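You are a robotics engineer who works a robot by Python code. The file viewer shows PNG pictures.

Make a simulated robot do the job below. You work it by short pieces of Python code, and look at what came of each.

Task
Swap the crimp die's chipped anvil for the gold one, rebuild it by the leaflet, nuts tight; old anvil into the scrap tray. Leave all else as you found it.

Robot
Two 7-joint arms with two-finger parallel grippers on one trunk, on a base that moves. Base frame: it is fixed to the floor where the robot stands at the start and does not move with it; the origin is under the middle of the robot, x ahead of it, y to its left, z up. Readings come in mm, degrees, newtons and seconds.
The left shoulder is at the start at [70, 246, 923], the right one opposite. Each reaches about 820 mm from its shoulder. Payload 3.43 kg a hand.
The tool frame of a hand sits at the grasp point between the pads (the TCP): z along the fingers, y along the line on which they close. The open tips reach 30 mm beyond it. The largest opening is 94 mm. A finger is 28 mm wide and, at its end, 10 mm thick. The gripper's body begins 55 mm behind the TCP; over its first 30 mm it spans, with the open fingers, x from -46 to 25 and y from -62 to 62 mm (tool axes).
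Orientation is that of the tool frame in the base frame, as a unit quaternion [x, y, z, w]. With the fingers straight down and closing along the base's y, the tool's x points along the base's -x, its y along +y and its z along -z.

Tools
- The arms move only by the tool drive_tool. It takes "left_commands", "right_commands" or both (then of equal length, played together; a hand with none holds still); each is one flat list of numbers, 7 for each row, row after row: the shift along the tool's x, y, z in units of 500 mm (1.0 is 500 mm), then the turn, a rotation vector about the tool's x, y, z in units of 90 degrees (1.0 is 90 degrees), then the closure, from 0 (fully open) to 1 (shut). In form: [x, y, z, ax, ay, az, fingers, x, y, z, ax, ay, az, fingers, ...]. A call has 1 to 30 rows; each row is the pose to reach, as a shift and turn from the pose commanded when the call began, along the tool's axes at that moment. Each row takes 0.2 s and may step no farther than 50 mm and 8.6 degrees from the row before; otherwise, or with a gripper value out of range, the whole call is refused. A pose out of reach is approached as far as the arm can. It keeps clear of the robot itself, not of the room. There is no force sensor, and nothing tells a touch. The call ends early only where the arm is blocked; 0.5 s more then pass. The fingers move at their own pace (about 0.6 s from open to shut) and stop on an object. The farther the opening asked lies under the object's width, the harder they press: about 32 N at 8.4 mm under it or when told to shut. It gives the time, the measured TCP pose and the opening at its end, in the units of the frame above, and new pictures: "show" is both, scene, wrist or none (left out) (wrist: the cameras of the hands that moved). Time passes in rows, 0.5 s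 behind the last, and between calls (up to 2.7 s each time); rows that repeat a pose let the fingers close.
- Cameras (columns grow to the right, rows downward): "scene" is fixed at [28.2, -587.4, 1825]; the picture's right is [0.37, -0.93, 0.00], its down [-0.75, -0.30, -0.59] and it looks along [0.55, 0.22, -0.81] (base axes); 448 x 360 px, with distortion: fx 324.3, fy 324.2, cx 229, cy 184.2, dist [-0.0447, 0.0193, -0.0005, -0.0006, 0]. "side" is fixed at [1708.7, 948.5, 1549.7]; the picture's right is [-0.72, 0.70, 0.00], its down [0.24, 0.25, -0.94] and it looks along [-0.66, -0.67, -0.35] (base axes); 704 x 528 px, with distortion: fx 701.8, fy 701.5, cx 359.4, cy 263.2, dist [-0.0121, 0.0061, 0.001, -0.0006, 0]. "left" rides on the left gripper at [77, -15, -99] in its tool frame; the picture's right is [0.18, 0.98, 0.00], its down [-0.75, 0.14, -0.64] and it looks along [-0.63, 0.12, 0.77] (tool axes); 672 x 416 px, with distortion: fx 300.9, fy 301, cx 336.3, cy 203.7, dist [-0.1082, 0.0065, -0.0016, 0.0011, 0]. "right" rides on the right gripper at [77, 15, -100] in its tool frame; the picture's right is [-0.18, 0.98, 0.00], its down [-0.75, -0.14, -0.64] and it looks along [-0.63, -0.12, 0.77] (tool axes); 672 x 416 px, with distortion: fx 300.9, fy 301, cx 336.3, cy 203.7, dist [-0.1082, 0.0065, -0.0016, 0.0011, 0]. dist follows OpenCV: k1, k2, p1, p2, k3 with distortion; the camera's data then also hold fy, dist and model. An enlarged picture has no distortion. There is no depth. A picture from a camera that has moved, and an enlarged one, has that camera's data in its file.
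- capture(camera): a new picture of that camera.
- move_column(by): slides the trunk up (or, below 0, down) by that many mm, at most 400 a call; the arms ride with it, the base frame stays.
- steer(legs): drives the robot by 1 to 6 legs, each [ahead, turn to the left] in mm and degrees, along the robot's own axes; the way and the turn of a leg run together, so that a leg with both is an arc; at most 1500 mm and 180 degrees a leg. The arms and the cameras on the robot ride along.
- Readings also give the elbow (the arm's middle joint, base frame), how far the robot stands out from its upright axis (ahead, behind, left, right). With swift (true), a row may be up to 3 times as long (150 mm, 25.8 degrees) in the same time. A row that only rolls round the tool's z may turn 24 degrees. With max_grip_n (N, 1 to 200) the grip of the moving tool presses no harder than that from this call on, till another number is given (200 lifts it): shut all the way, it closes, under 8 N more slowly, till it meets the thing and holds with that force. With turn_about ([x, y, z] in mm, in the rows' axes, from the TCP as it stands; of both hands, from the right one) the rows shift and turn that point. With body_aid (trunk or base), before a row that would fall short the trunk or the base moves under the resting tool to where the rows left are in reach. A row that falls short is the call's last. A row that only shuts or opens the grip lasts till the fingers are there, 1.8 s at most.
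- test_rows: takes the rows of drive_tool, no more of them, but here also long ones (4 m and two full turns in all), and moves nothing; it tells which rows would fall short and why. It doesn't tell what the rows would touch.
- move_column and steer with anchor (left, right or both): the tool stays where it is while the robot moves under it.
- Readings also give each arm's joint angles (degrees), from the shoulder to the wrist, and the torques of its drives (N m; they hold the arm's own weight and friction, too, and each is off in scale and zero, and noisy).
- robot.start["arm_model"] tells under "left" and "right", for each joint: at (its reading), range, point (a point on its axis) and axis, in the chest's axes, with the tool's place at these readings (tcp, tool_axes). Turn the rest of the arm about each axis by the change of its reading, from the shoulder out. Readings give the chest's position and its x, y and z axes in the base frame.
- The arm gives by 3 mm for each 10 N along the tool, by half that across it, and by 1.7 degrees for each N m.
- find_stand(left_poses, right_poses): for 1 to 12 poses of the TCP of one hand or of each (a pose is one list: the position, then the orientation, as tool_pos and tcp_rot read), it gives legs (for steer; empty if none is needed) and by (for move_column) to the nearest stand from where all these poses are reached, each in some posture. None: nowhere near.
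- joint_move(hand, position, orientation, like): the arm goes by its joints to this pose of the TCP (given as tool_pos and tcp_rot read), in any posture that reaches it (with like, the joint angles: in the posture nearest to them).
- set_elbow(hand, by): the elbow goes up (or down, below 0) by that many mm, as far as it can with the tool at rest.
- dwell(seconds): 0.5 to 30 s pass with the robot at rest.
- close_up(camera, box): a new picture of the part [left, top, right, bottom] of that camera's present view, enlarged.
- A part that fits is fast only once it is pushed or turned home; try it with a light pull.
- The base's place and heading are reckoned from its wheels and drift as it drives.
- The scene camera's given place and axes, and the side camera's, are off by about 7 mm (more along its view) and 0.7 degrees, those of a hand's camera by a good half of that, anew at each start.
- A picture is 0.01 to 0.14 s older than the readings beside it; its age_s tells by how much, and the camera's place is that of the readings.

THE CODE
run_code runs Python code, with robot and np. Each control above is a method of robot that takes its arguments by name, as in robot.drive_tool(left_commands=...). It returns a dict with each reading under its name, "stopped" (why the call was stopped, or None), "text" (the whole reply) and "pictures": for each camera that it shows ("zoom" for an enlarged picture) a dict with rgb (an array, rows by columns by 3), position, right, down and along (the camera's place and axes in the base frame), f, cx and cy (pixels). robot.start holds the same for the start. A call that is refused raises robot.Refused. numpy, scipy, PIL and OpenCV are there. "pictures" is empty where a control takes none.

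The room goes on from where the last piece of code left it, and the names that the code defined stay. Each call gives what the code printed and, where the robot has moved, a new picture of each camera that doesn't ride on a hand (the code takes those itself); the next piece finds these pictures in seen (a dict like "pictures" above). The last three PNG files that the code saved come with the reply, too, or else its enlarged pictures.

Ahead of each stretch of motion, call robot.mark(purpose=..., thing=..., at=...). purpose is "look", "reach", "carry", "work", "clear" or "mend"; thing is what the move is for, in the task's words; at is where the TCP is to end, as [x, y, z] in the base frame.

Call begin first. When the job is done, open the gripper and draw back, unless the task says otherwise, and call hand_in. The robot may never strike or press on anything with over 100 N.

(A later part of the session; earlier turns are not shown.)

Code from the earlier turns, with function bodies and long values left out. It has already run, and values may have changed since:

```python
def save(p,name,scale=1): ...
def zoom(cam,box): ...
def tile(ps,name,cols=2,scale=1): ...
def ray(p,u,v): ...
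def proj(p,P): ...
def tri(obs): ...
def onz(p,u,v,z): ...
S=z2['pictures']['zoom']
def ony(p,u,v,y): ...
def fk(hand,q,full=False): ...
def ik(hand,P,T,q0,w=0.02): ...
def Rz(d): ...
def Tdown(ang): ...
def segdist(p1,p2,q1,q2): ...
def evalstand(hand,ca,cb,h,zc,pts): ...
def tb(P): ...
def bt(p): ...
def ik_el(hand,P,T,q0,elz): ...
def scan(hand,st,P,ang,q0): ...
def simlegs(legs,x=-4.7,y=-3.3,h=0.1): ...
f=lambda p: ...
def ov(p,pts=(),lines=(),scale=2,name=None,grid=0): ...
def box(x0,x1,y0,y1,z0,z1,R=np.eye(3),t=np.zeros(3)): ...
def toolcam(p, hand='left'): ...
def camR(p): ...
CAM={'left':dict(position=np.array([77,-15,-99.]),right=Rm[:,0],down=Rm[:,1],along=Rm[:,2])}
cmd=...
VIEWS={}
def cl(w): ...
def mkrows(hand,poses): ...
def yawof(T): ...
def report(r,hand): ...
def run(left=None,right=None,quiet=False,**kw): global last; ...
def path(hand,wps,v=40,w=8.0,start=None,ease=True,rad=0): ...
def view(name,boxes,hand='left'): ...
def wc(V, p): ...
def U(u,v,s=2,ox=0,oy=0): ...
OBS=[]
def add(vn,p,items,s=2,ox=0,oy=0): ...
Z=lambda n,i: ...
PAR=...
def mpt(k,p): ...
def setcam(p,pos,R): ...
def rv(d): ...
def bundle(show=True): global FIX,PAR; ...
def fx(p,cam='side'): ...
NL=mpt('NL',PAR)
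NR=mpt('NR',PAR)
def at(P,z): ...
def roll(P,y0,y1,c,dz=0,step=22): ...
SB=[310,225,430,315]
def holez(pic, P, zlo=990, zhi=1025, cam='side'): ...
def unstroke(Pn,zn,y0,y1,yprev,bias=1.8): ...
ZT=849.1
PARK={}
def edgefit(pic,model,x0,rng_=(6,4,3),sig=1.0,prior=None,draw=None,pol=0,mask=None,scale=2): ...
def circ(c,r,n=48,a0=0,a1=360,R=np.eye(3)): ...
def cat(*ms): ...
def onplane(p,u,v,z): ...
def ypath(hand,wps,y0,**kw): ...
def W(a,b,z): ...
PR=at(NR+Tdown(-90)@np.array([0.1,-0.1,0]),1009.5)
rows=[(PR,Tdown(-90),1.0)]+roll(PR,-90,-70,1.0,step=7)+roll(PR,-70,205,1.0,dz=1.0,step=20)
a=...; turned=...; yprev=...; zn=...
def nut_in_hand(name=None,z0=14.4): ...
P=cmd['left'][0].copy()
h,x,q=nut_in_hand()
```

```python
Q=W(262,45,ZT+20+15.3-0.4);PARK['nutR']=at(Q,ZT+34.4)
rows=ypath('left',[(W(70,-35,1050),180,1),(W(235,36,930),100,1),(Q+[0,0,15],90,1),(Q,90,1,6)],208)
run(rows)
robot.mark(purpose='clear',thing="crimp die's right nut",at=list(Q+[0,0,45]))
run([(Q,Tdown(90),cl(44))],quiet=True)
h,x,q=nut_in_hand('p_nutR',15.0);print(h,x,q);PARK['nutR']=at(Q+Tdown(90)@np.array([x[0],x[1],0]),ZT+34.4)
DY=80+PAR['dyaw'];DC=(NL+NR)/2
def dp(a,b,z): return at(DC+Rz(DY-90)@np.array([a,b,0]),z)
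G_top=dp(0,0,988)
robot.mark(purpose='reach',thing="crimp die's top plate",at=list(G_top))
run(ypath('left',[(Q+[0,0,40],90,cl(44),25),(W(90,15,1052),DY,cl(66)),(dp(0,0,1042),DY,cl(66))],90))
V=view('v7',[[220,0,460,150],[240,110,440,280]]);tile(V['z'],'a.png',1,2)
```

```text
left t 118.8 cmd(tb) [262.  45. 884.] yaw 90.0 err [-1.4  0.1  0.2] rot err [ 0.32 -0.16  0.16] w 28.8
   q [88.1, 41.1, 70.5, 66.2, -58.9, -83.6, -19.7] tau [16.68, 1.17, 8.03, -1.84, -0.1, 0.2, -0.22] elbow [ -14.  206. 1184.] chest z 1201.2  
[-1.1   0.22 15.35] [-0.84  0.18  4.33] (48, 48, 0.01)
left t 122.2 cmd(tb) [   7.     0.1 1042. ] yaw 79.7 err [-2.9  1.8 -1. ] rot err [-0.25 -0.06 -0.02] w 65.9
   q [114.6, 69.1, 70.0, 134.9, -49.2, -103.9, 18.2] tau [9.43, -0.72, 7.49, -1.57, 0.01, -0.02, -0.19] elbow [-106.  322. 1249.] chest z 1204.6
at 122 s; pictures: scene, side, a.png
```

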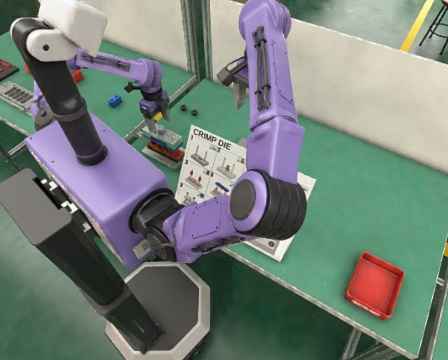

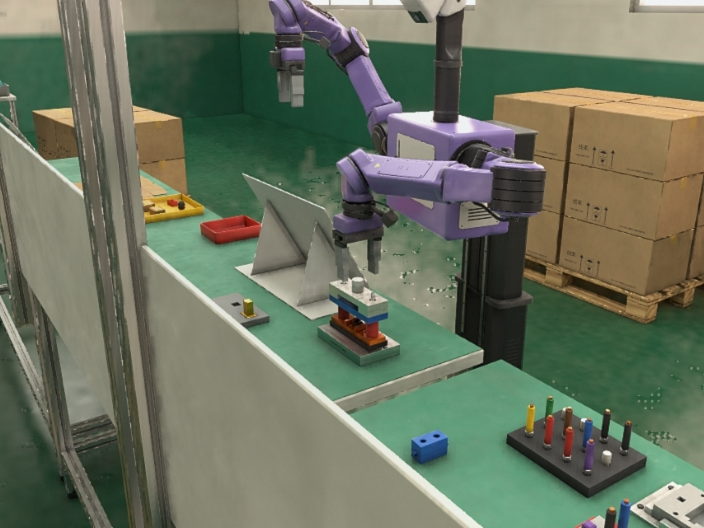

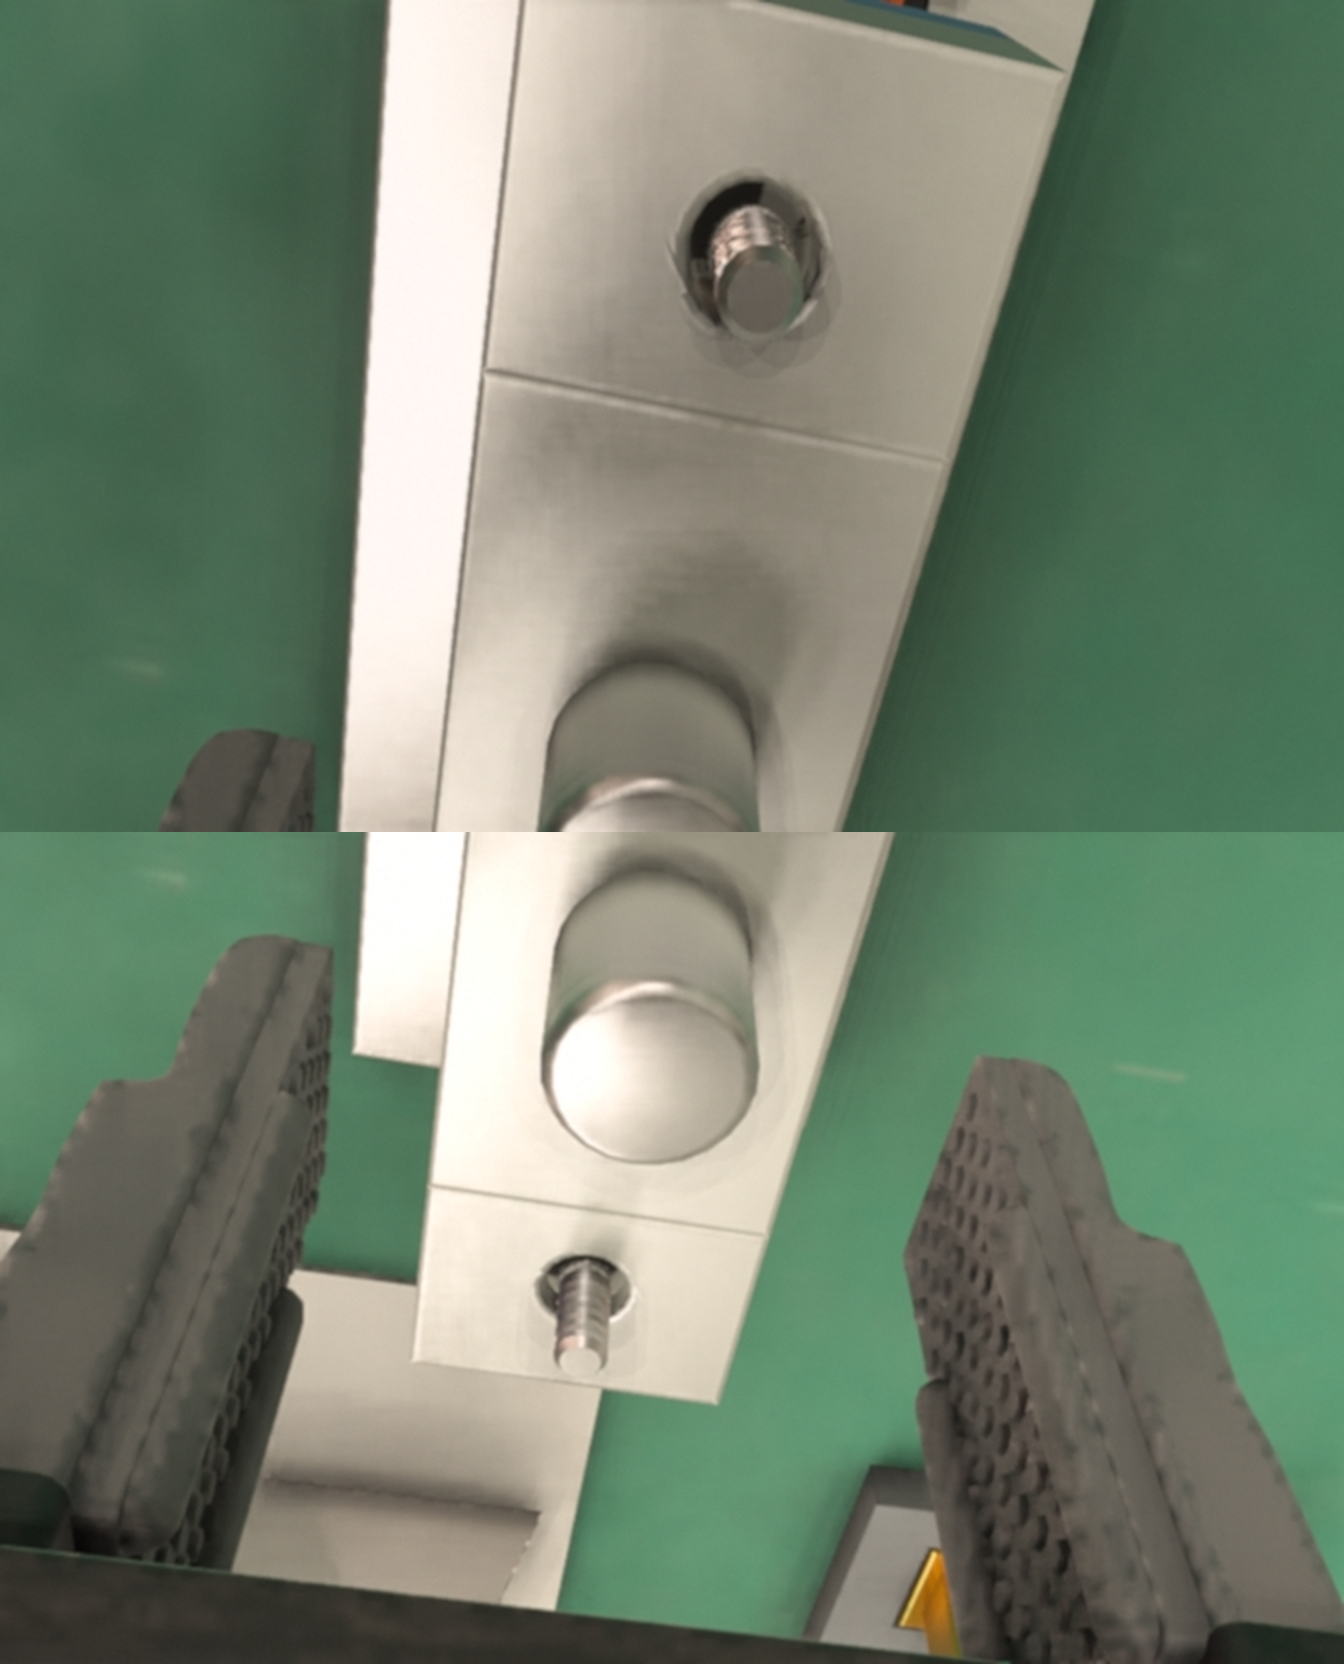

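```python
PAR['zS']=991.7
OBS=[o for o in OBS if not (o[0]=='side' and o[2]=='T++' and o[1] is S) and not (o[0]=='scene' and o[2]=='T--')]
add('v7',Z('v7',0),{'T++':(1066,69),'J-+':(484,370),'J++':(948,461),'SL':(760,295)})
add('v7',Z('v7',1),{'B--':(353,1054),'J--':(429,1184),'J+-':(767,1235),'T--':(413,1361),'T+-':(719,1404),'SR':(581,1361),'H-+':(873,1504),'h-+':(869,1466)},oy=832)
add('v1',Z('v1',0),{'SL':(661,438)});add('v2',Z('v2',0),{'SL':(626,670)})
bundle()
```

```text
{'da': '7.32(0.4)', 'db': '-0.04(0.5)', 'dyaw': '-0.23(0.2)', 'zG': '849.02(1.1)', 'zB': '873.25(1.0)', 'Ba': '49.99(0.2)', 'Bb': '84.99(0.3)', 'zT': '975.55(0.7)', 'Ta': '24.79(0.1)', 'Tb': '75.06(0.3)', 'ta': '0.01(0.1)', 'tb': '-0.08(0.1)', 'tyaw': '0.03(0.1)', 'J': '40.02(0.2)', 'zN': '995.34(0.6)', 'Nb': '55.02(0.2)', 'zU': '934.93(0.8)', 'zV': '949.00(0.8)', 'zO': '894.70(1.0)', 'Oa': '20.13(0.2)', 'Ob': '75.42(0.3)', 'zK': '885.54(1.1)', 'Ka': '24.80(0.5)', 'ha': '176.58(1.3)', 'hb': '-298.34(1.6)', 'hyaw': '0.34(0.2)', 'Ha': '64.89(0.3)', 'Hb': '84.86(0.5)', 'zH': '864.20(1.2)', 'hw': '13.65(0.2)', 'fo': '0.83(0.2)', 'fz': '30.02(0.3)', 'zS': '991.74(0.7)'}
mount [ 7.51  1.47 -2.15  0.22 -0.18  0.03] [0.48 0.37 0.7  0.1  0.1  0.17]
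side [-12.86  -1.66  -7.9   -0.12   0.02   0.26] scene [-1.18  4.63  2.46  0.03 -0.29 -0.71]
v1 [ 0.51 -0.36 -0.17] [-0.14 -0.11  0.01]
v2 [ 0.06 -0.43  0.55] [ 0.25 -0.03  0.03]
v3 [0.16 0.4  0.02] [-0.01 -0.07 -0.08]
v7 [-0.84  0.37 -0.32] [-0.02 -0.05  0.1 ]
rms 0.5763728989896187 []
fing [ 0.2 -0.1  0.   0.   0.1 -0.  -0.3  0.1 -0.8 -1.5  0.3 -0.1  0.3  0.2
  0.1 -0.  -0.4 -0.7  0.3  0.4 -0.1  0.3  0.3 -0.7 -0.1  0.2  0.5 -0.3]
NL [  7.55  54.98 995.34] NR [  7.1  -55.05 995.34]
at 122 s; pictures: none, as the robot has not moved
```

```python
NL=mpt('NL',PAR);NR=mpt('NR',PAR);DY=80+PAR['dyaw'];DC=(NL+NR)/2
def seg(A,B,n=20):
    A=np.array(A,float);B=np.array(B,float);s=np.linspace(0.04,0.96,n)[:,None];return A+(B-A)*s,np.tile((B-A)/np.linalg.norm(B-A),(n,1))
def hits(o,P,lo,hi):
    d=P-o;d=np.where(np.abs(d)<1e-9,1e-9,d);t0=(np.array(lo)-o)/d;t1=(np.array(hi)-o)/d
    tn=np.minimum(t0,t1).max(1);tf=np.maximum(t0,t1).min(1);return (tn<tf)&(tn<0.995)&(tf>0)
def fmask(w,hand='left',extra=()):
    o=CAM[hand]['position'];h=w/2
    B=[((-15,h-.5,0),(15,h+12,31)),((-15,-h-12,0),(15,-h+.5,31)),((-15.5,h-1.5,-55),(15.5,h+17,6)),((-15.5,-h-17,-55),(15.5,-h+1.5,6)),((-46,-62,-130),(21,62,-54))]+list(extra)
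    return lambda P,uv:~np.any([hits(o,P,*b) for b in B],0)
def xf(m,x):
    R=rv([0,0,x[3]])@rv([x[5],x[4],0]);return m[0]@R.T+x[:3],m[1]@R.T
def rectm(hx,hy,z=0,n=40,cx=0): return cat(seg((cx-hx,hy,z),(cx+hx,hy,z),n),seg((cx-hx,-hy,z),(cx+hx,-hy,z),n),seg((cx+hx,-hy,z),(cx+hx,hy,z),n//2),seg((cx-hx,-hy,z),(cx-hx,hy,z),n//2))
def fitpart(name,m,x0,w,boxes=([200,0,520,290],),rng_=(8,5,3,2),prior=(3,3,2,2,1,1),extra=(),new=True,show='a.png',hand='left'):
    V=view(name,list(boxes),hand) if new else VIEWS[name];dr=[]
    x,q=edgefit(toolcam(V['z'][0],hand),lambda x:xf(m,x),x0,rng_=rng_,prior=prior,mask=fmask(w,hand,extra),draw=dr)
    if show: save(dr[0],show)
    print(name,'x,y,z,yaw,pitch,roll in tool',x.round(2),q);V['fit']=x;return x
M_top=cat(rectm(75,24.9),seg((40,-24,0),(40,24,0)),seg((-40,-24,0),(-40,24,0)))
G_top=dp(0.4,-0.2,988)
run(ypath('left',[(G_top,DY,cl(64),16)],DY),quiet=True)
x=fitpart('top_open',M_top,[0,0,12.5,0,0,0],64,extra=[((-13,-13,-16),(13,13,12))])
```

```text
top_open x,y,z,yaw,pitch,roll in tool [-0.58 -0.71 12.88 -0.12  1.33  0.34] (118, 110, 0.21)
at 124 s; pictures: scene, side, a.png
```

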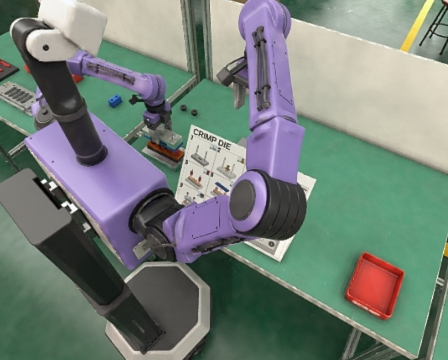

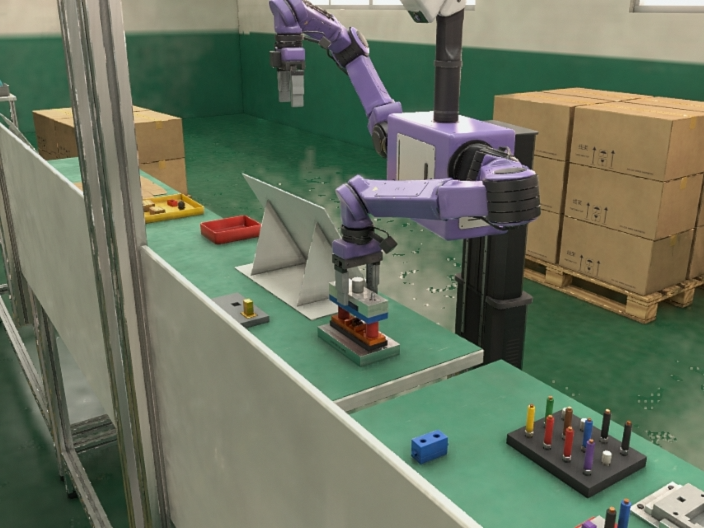

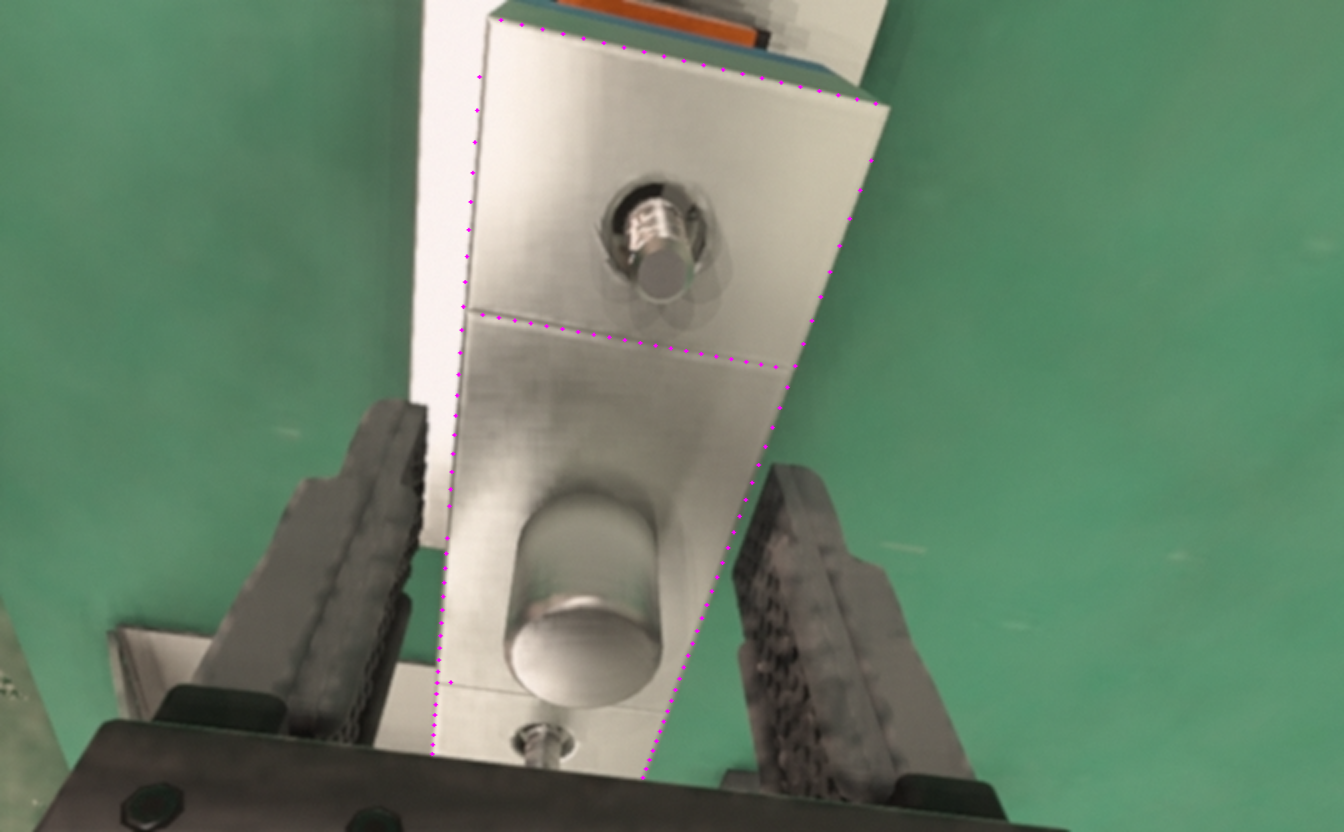

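```python
G_top=dp(0.1,-0.2,988)
run([(G_top,Tdown(DY),cl(64)),(G_top,Tdown(DY),1.0)],quiet=True)
x=fitpart('top_grip',M_top,[0,0,12.5,0,0,0],50,extra=[((-13,-13,-16),(13,13,12))],show=None)
PARK['top']=W(188,58,888.0)
robot.mark(purpose='carry',thing="crimp die's top plate",at=list(PARK['top']))
run(ypath('left',[(G_top+[0,0,30],DY,1,5),(G_top+[0,0,54],DY,1,10)],DY))
x=fitpart('top_up',M_top,[0,0,12.5,0,0,0],50,extra=[((-13,-13,-16),(13,13,12))])
save(zoom('side',[300,225,420,380]),'b.png',1.6)
```

```text
top_grip x,y,z,yaw,pitch,roll in tool [-0.65 -0.02 12.35 -0.05  0.48  0.65] (99, 96, 0.23)
left t 127.4 cmd(tb) [   7.4   -0.2 1042. ] yaw 79.8 err [-2.4  1.2 -0.5] rot err [-0.25 -0.06 -0.07] w 49.6
   q [116.4, 68.6, 69.0, 134.6, -48.3, -103.8, 18.1] tau [10.47, -1.91, 9.18, -2.19, 0.0, -0.02, -0.17] elbow [-109.  318. 1251.] chest z 1201.3  
top_up x,y,z,yaw,pitch,roll in tool [-0.64 -0.05 12.34 -0.03  0.4   0.52] (99, 94, 0.23)
at 127 s; pictures: scene, side, a.png, b.png
```

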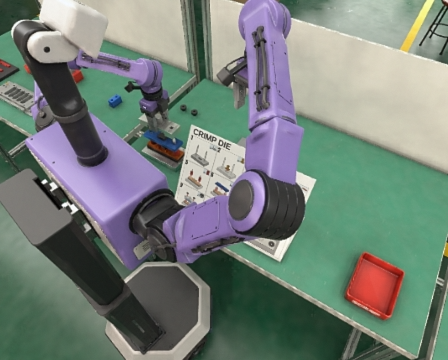

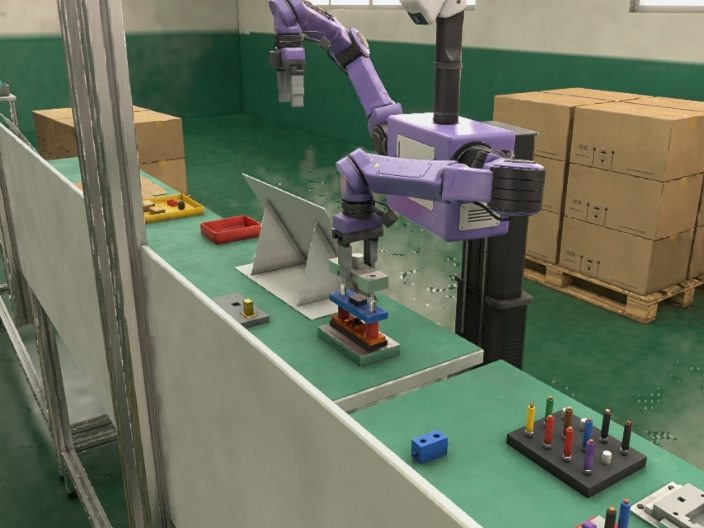

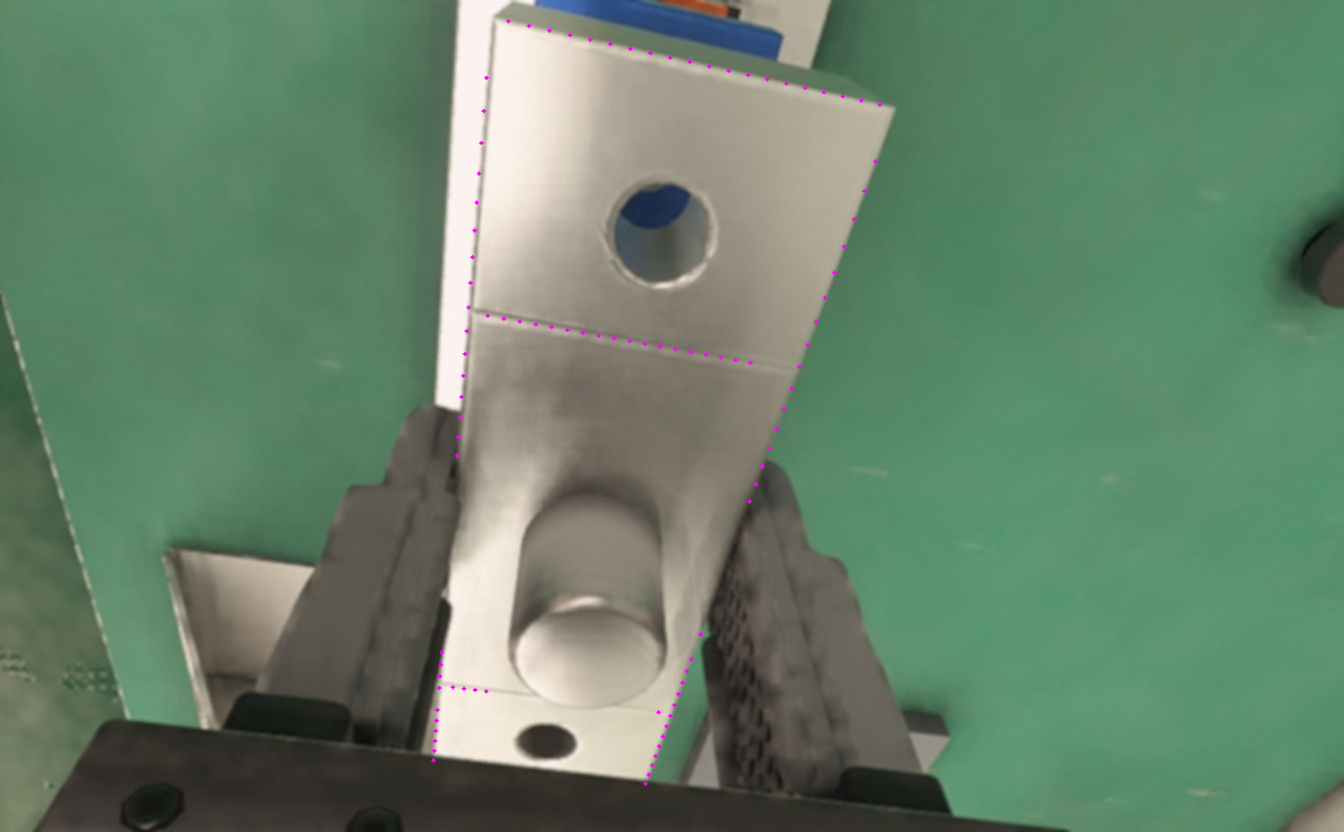

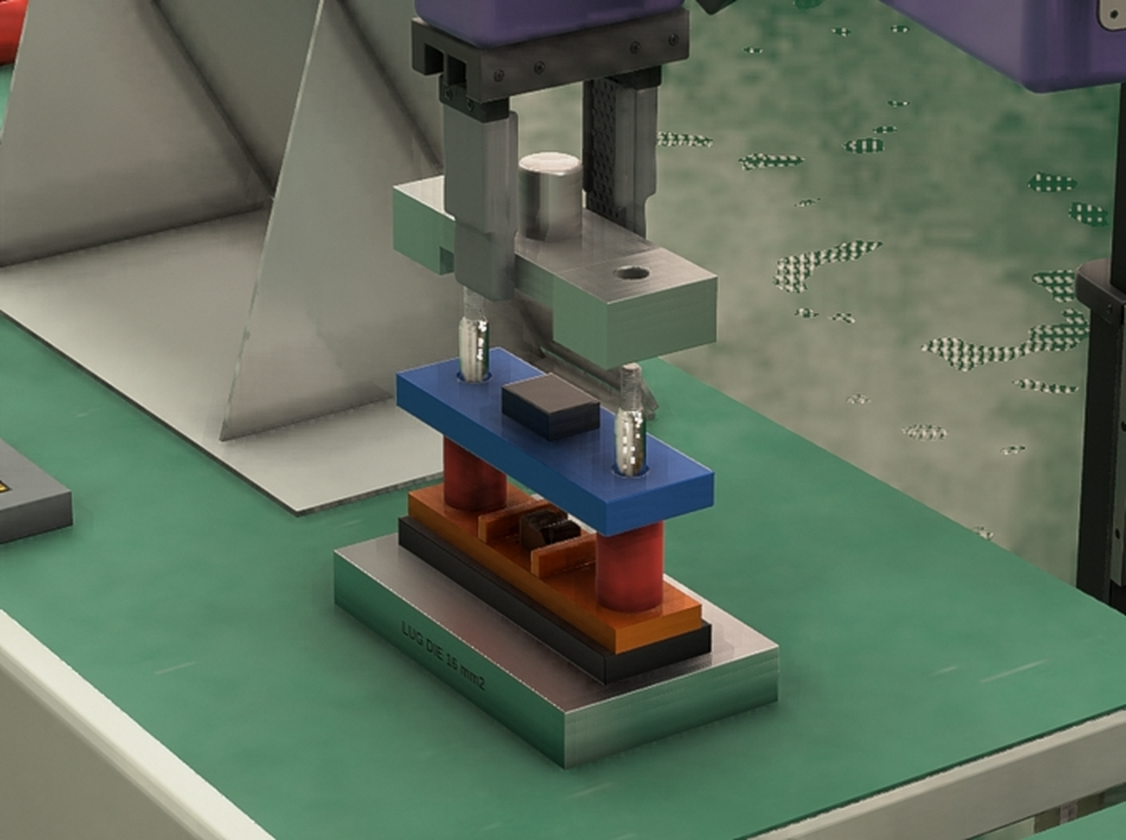

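```python
Q=PARK['top']-[0,0,0.4]
run(ypath('left',[(dp(55,17,1042),DY,1),(Q+[0,0,45],DY,1),(Q+[0,0,12],DY,1,25),(Q,DY,1,6)],DY))
robot.mark(purpose='clear',thing="crimp die's top plate",at=list(Q+[0,0,60]))
run([(Q,Tdown(DY),cl(63))],quiet=True)
x=fitpart('top_park',M_top,[-.6,0,12.3,0,0,0],63,extra=[((-13,-13,-16),(13,13,12))],show=None)
robot.mark(purpose='reach',thing="crimp die's punch",at=list(dp(0,0,980.5)))
run(ypath('left',[(Q+[0,0,62],DY,cl(63),25),(dp(75,20,1036),DY,cl(50)),(dp(0,0,1028),DY,cl(44))],DY))
V=view('v8',[[220,0,460,150],[250,90,430,230]]);tile(V['z'],'a.png',1,2)
save(zoom('side',[320,270,400,340]),'b.png',1.6)
```

```text
left t 130.6 cmd(tb) [188.   58.  887.6] yaw 79.8 err [-2.6  0.1  1. ] rot err [-0.16  0.01 -0.15] w 49.6
   q [90.7, 55.3, 68.6, 90.6, -66.4, -81.7, -19.9] tau [12.04, 1.45, 8.16, 0.28, 0.37, 0.24, -0.17] elbow [ -50.  267. 1198.] chest z 1205.0  
top_park x,y,z,yaw,pitch,roll in tool [-0.68 -0.01 11.12  0.09  0.43  0.98] (117, 115, 0.15)
left t 134.6 cmd(tb) [   7.3   -0.  1028. ] yaw 79.8 err [-2.7  3.3  1.5] rot err [-0.01 -0.16 -0.07] w 43.5
   q [111.8, 69.2, 70.3, 135.0, -52.2, -102.8, 18.0] tau [9.54, -1.35, 7.72, -0.83, -0.07, 0.22, -0.15] elbow [-103.  319. 1245.] chest z 1204.9
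at 135 s; pictures: scene, side, a.png, b.png
```

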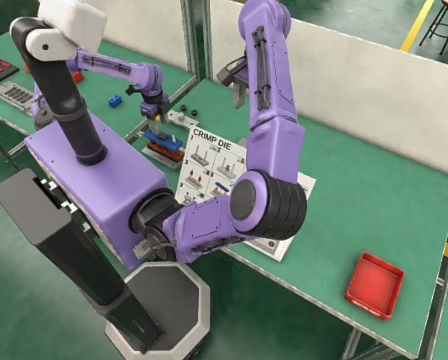

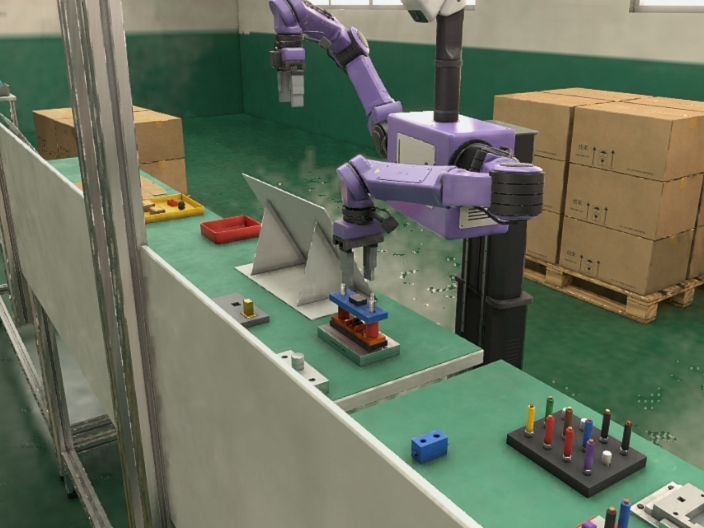

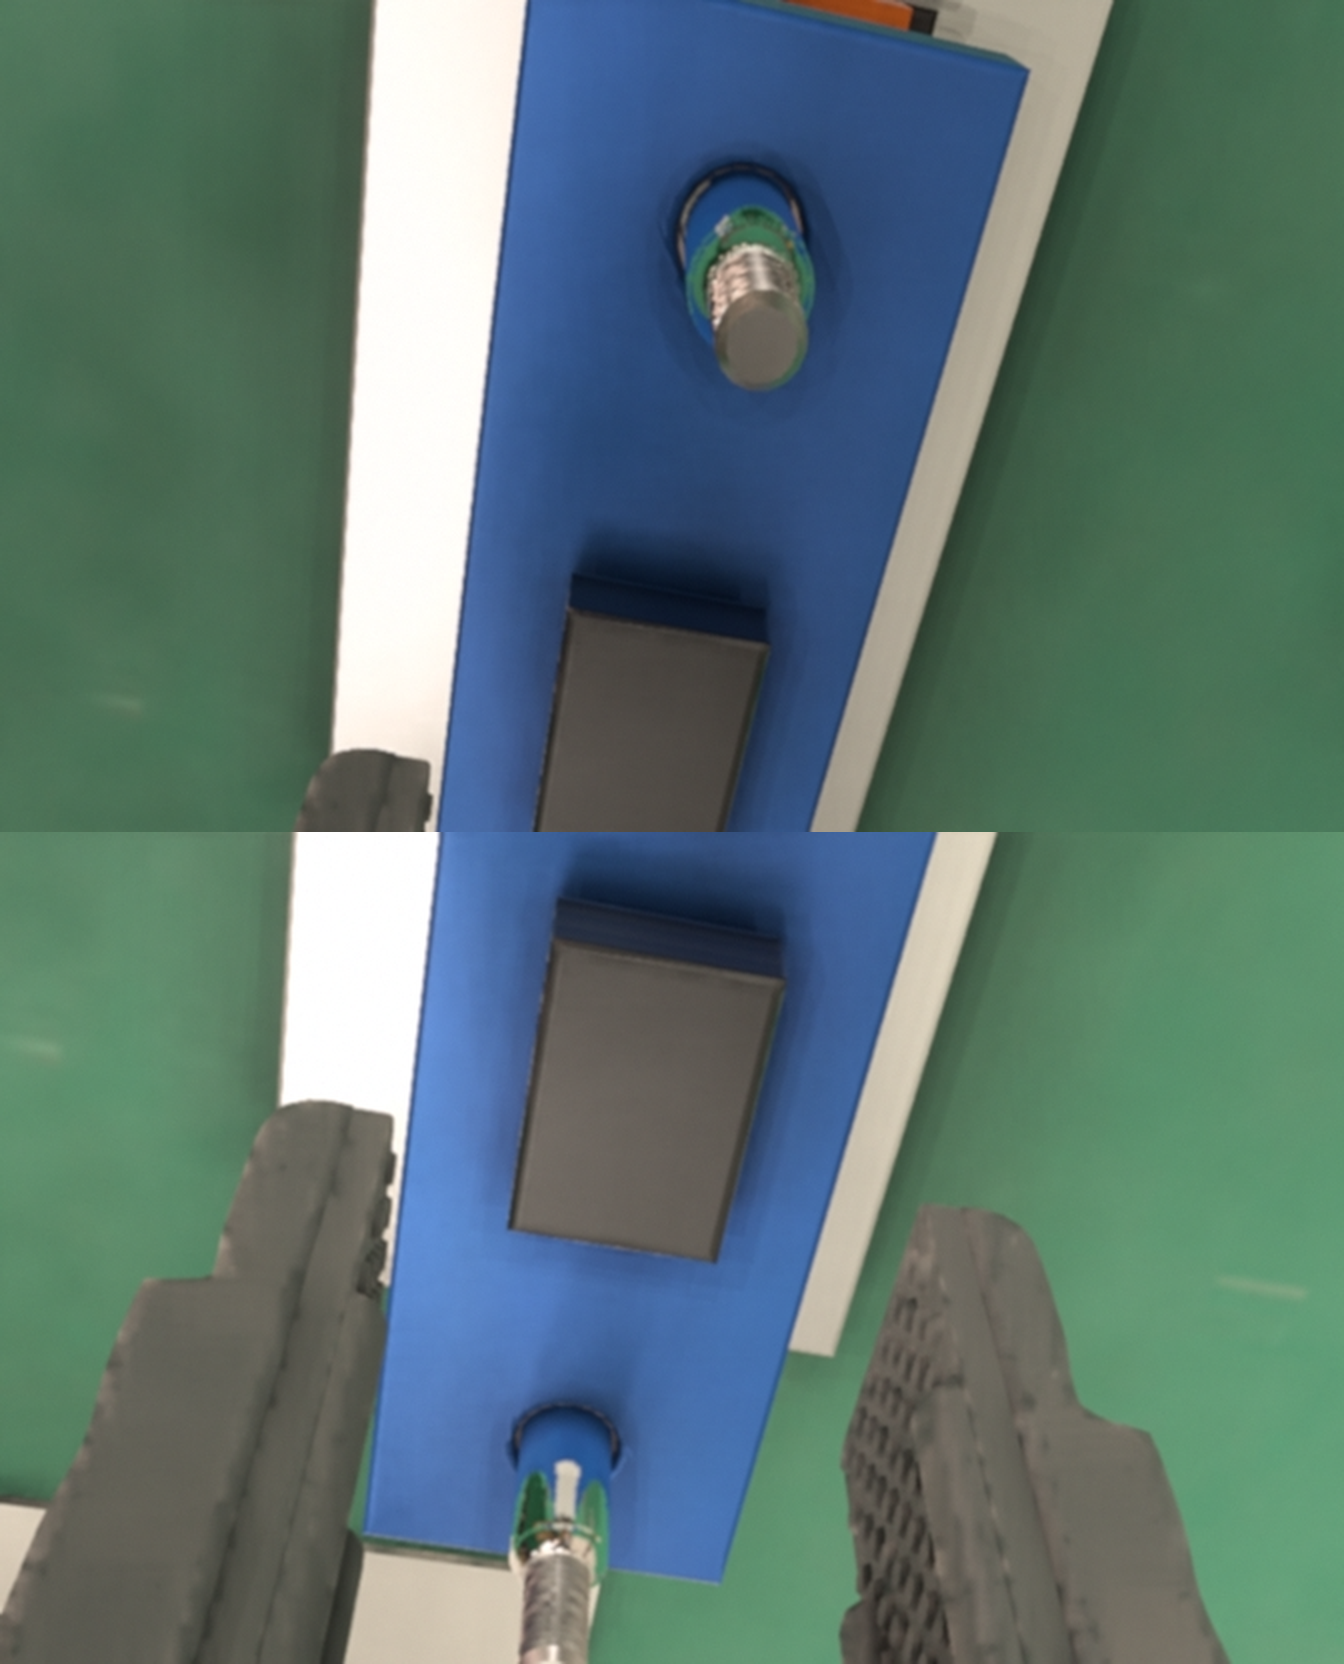

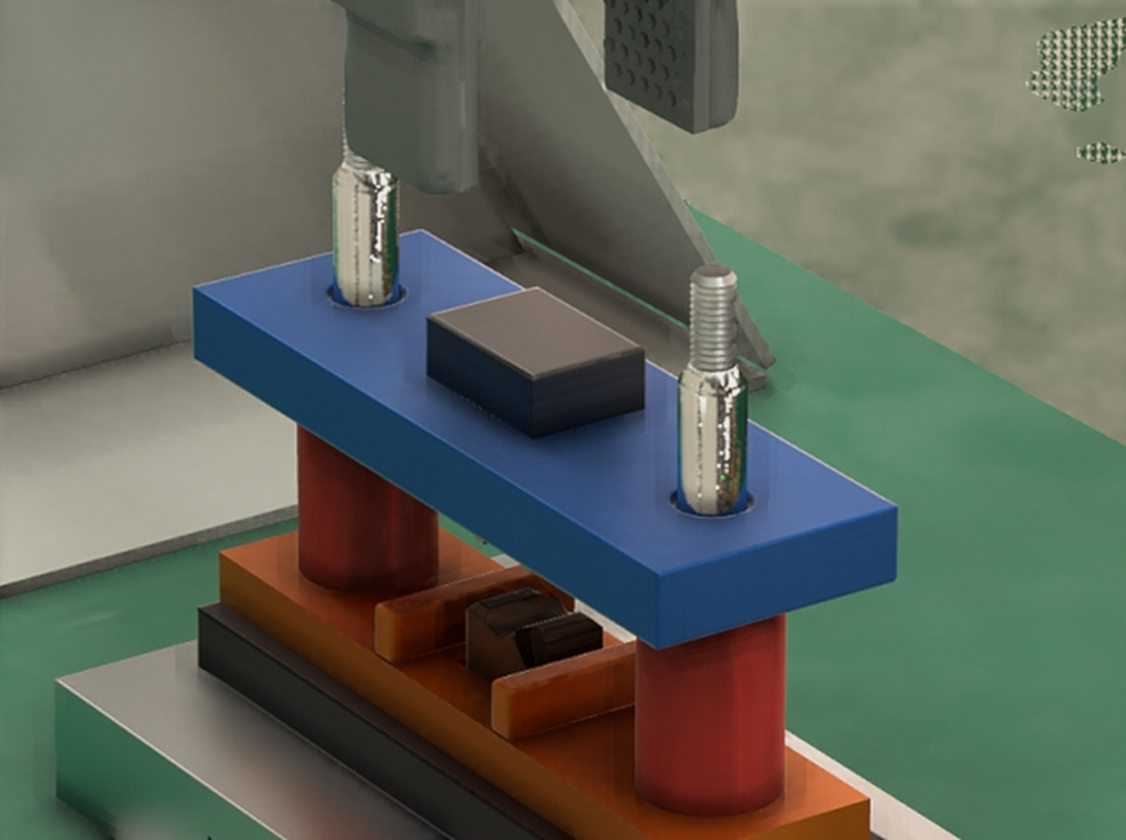

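```python
def dloc(P): return np.r_[(Rz(90-DY)@(np.array(P)-at(DC,0)))[:2],P[2]]
sp=fx(zoom('side',[320,270,400,340]))
def sidez(p,uv,a,b):
    # height of a point on the vertical through die-frame (a,b)
    zs=np.arange(840,1100,.05);Q=np.array([dp(a,b,0)]*len(zs));Q[:,2]=zs;d=np.linalg.norm(proj(p,Q)-np.array(uv),axis=1);k=d.argmin();return round(zs[k],2),round(d[k],1)
print('head bottom near corner',dloc(onz(sp,*U(533,437,1.6),949.0)),dloc(onz(sp,*U(643,410,1.6),949.0)),dloc(onz(sp,*U(428,373,1.6),949.0)))
print('head top',sidez(sp,U(533,378,1.6),12,17),'shoulder',sidez(sp,U(713,375,1.6),0,55),'blue top',sidez(sp,U(660,576,1.6),25,75))
p=toolcam(Z('v8',1))
for uv in ((553,939),(785,979),(508,1229),(718,1263)): print(onz(p,*U(*uv,2,0,832),1028-960.5))
M_blue=rectm(75,24.9)
x=fitpart('v8b',M_blue,[0,0,79,0,0,0],44,prior=(3,3,1,2,.2,.2))
```

```text
head bottom near corner [ 11.06  15.95 949.  ] [-11.54  16.98 949.  ] [ 10.89 -17.97 949.  ]
head top (np.float64(960.8), np.float64(0.9)) shoulder (np.float64(972.05), np.float64(0.1)) blue top (np.float64(948.4), np.float64(1.0))
[ 15.43 -11.34  67.5 ]
[15.66 12.14 67.5 ]
[-18.18 -11.39  67.5 ]
[-18.17  12.43  67.5 ]
v8b x,y,z,yaw,pitch,roll in tool [-1.02  0.42 79.39  0.16 -0.18  0.01] (97, 96, 0.02)
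at 135 s; pictures: a.png
```

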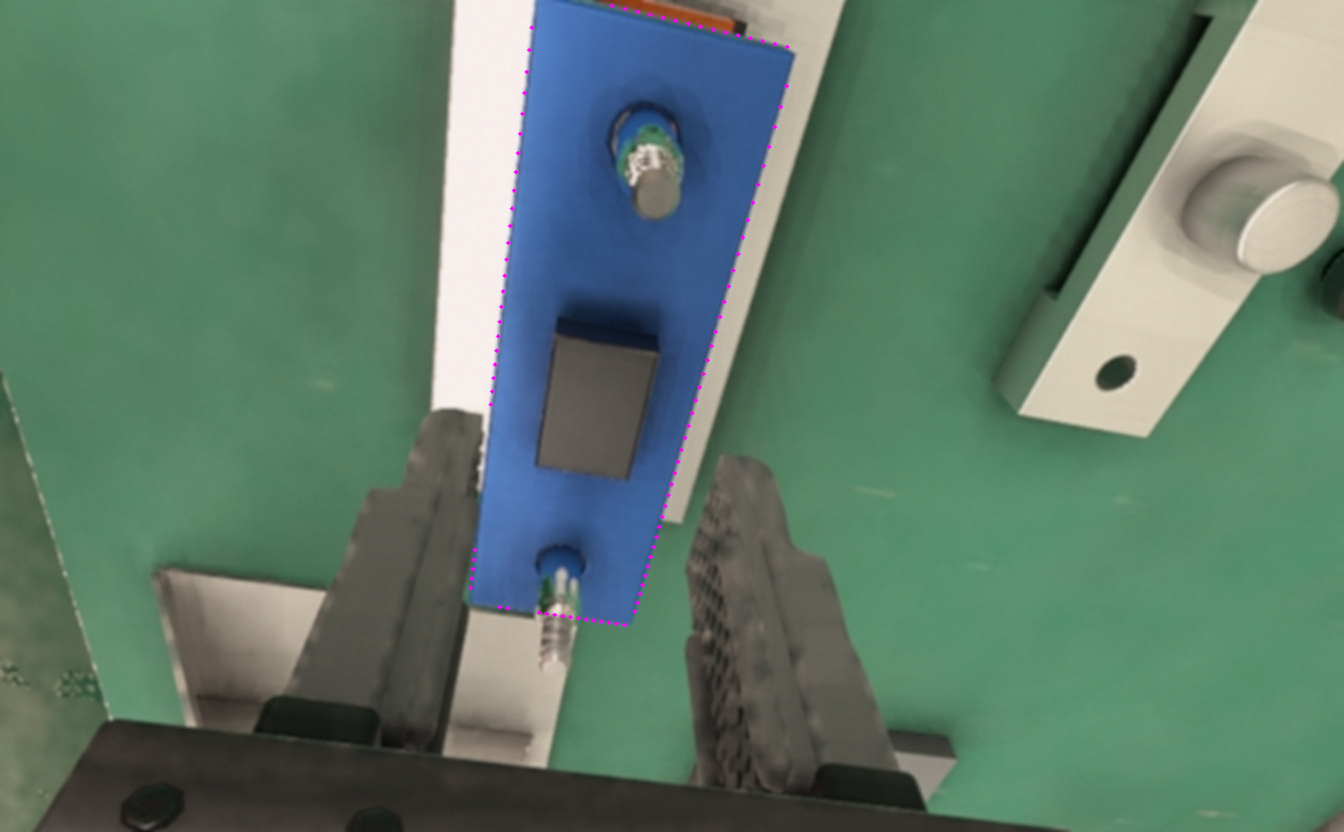

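```python
p1=wc(VIEWS['v1'],Z('v1',2));p2=wc(VIEWS['v2'],Z('v2',2))
for p,uvs in ((p1,((281,304),(331,309),(320,357),(266,351))),(p2,((413,389),(435,408),(396,437),(372,417))),(p1,((315,126),(406,138),(291,218))),(p2,((335,295),(275,348),(322,387)))):
    print([tb(onz(p,*U(*uv,1.3),864.2))[:2].round(1) for uv in uvs])
G_punch=dp(-0.1,-0.8,981)
run(ypath('left',[(G_punch,DY,cl(38),14)],DY),quiet=True)
run([(G_punch,Tdown(DY),1.0)])
M_head=rectm(16.9,11.9,n=30)
x=fitpart('punch_grip',M_head,[0,0,20,0,0,0],24,boxes=[[255,90,415,240]],prior=(3,3,.7,2,.5,.5))
robot.mark(purpose='carry',thing="crimp die's punch",at=list(W(147,-312,905)))
run(ypath('left',[(G_punch+[0,0,30],DY,1,6),(G_punch+[0,0,46],DY,1,10)],DY))
x=fitpart('punch_up',M_head,x,24,boxes=[[255,60,415,240]],prior=(3,3,.7,2,.5,.5))
sp2=zoom('side',[320,255,400,325]);save(sp2,'b.png',1.6)
```

```text
[array([ 137.3, -306.8]), array([ 154.8, -305.9]), array([ 156.3, -329.2]), array([ 136.9, -329.8])]
[array([ 156. , -308.5]), array([ 156.5, -329.1]), array([ 138.1, -329.5]), array([ 137.6, -306.9])]
[array([ 131.4, -229.2]), array([ 161.1, -228.6]), array([ 132.3, -268.2])]
[array([ 160.6, -228.5]), array([ 132.5, -229. ]), array([ 133.3, -268.5])]
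left t 137.0 cmd(tb) [  7.2  -0.8 981. ] yaw 79.8 err [-3.1  1.6 -0.4] rot err [ 0.15 -0.18 -0.07] w 23.1
   q [106.2, 67.9, 66.4, 134.5, -62.9, -95.6, 16.1] tau [9.89, -0.79, 8.12, 0.42, 0.17, 0.15, -0.17] elbow [ -97.  316. 1232.] chest z 1204.9  
punch_grip x,y,z,yaw,pitch,roll in tool [-0.48  0.59 20.01 -1.86  0.03 -0.06] (27, 26, 0.27)
left t 139.1 cmd(tb) [   7.2   -0.8 1027. ] yaw 79.8 err [-2.3  2.2 -0.7] rot err [ 0.15 -0.18 -0.07] w 23.1
   q [113.5, 68.5, 68.2, 134.8, -52.4, -101.6, 17.5] tau [9.64, -1.04, 8.23, -1.53, 0.04, 0.0, -0.2] elbow [-100.  315. 1248.] chest z 1204.9  
punch_up x,y,z,yaw,pitch,roll in tool [-0.5   0.43 20.05 -1.44  0.06 -0.12] (29, 29, 0.23)
at 139 s; pictures: scene, side, a.png, b.png
```

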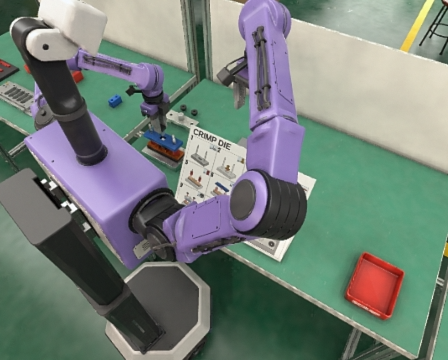

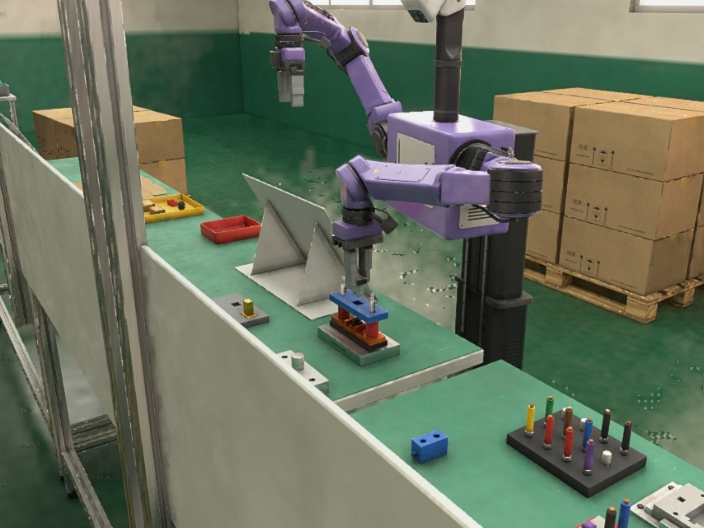

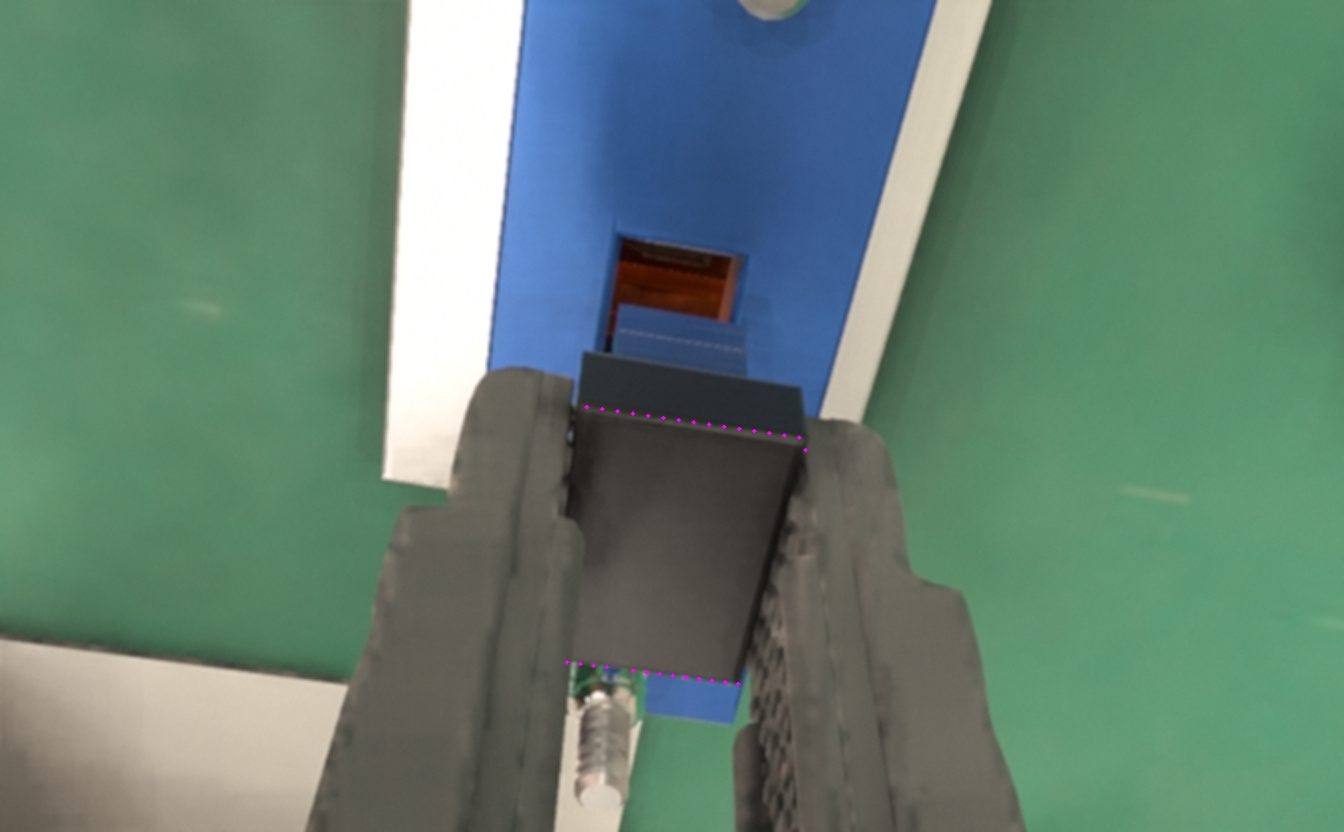

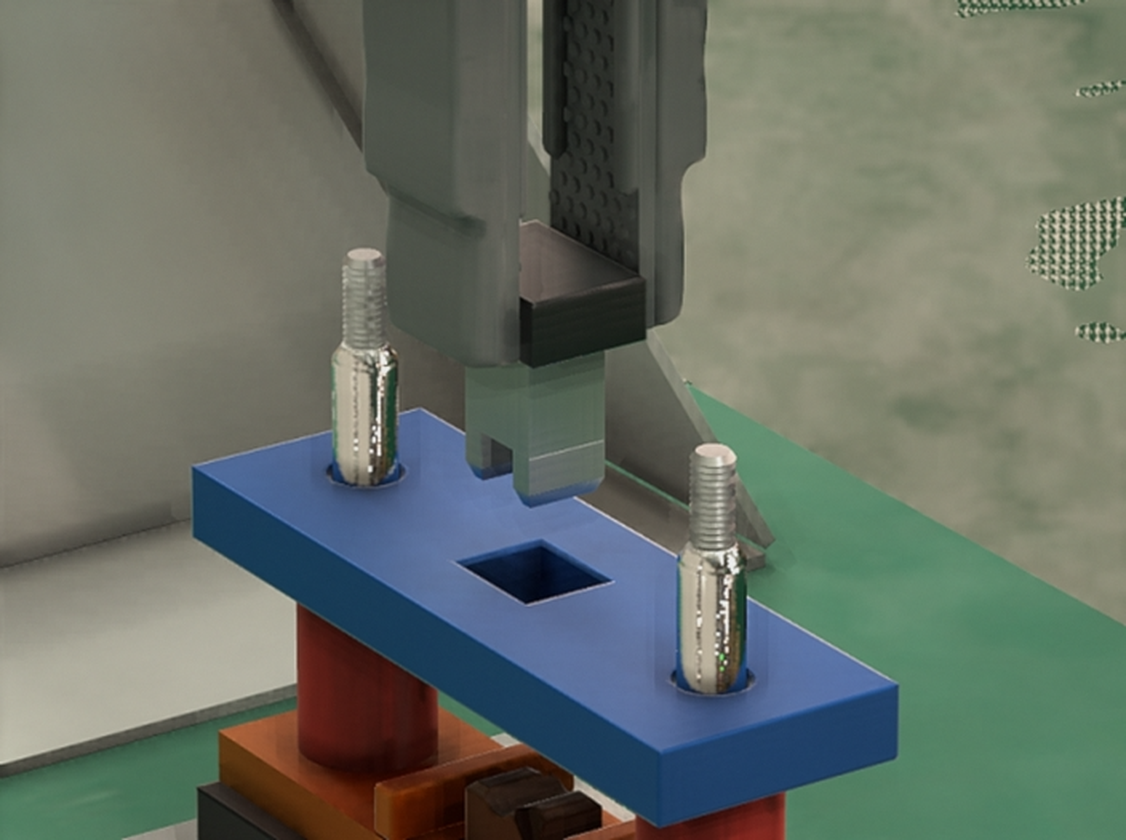

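```python
sp=fx(sp2)
print('head top',sidez(sp,U(531,304,1.6),11.7,16),'head bottom',sidez(sp,U(531,366,1.6),11.7,16),'foot',sidez(sp,U(532,505,1.6),6.3,7.5),'chamfer',sidez(sp,U(526,494,1.6),7.7,9))
for uv in ((457,562),(528,604),(614,581),(541,539)): print(dloc(onz(sp,*U(*uv,1.6),949.0)))
```

```text
head top (np.float64(1007.85), np.float64(1.2)) head bottom (np.float64(996.35), np.float64(1.1)) foot (np.float64(966.05), np.float64(2.2)) chamfer (np.float64(969.0), np.float64(0.3))
[  8.87 -11.61 949.  ]
[  8.69  10.84 949.  ]
[ -9.47  10.92 949.  ]
[ -9.21 -11.87 949.  ]
at 139 s; pictures: none, as the robot has not moved
```

```python
Q=W(262,-18,911.0);PARK['punch']=Q.copy()
robot.mark(purpose='carry',thing="crimp die's punch",at=list(Q))
run(ypath('left',[(dp(70,-3,1027),DY,1),(Q+[0,0,42],DY,1),(Q+[0,0,10],DY,1,25),(Q,DY,1,4)],DY))
x=fitpart('punch_down',M_head,[-.5,0,20,0,0,0],24,boxes=[[255,60,415,240]],prior=(3,3,.7,2,.5,.5))
save(zoom('scene',[170,95,225,140]),'b.png',2)
```

```text
left t 141.9 cmd(tb) [262. -18. 911.] yaw 79.8 err [-1.7  1.  -1.2] rot err [ 0.15 -0.18 -0.07] w 23.1
   q [89.4, 34.5, 72.9, 65.1, -57.3, -88.1, -22.8] tau [18.04, 0.95, 8.26, -1.48, -0.15, 0.24, -0.23] elbow [   1.  174. 1191.] chest z 1201.0  
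punch_down x,y,z,yaw,pitch,roll in tool [-0.38  0.33 19.92 -1.12 -0.06  0.01] (29, 28, 0.1)
at 142 s; pictures: scene, side, a.png, b.png
```

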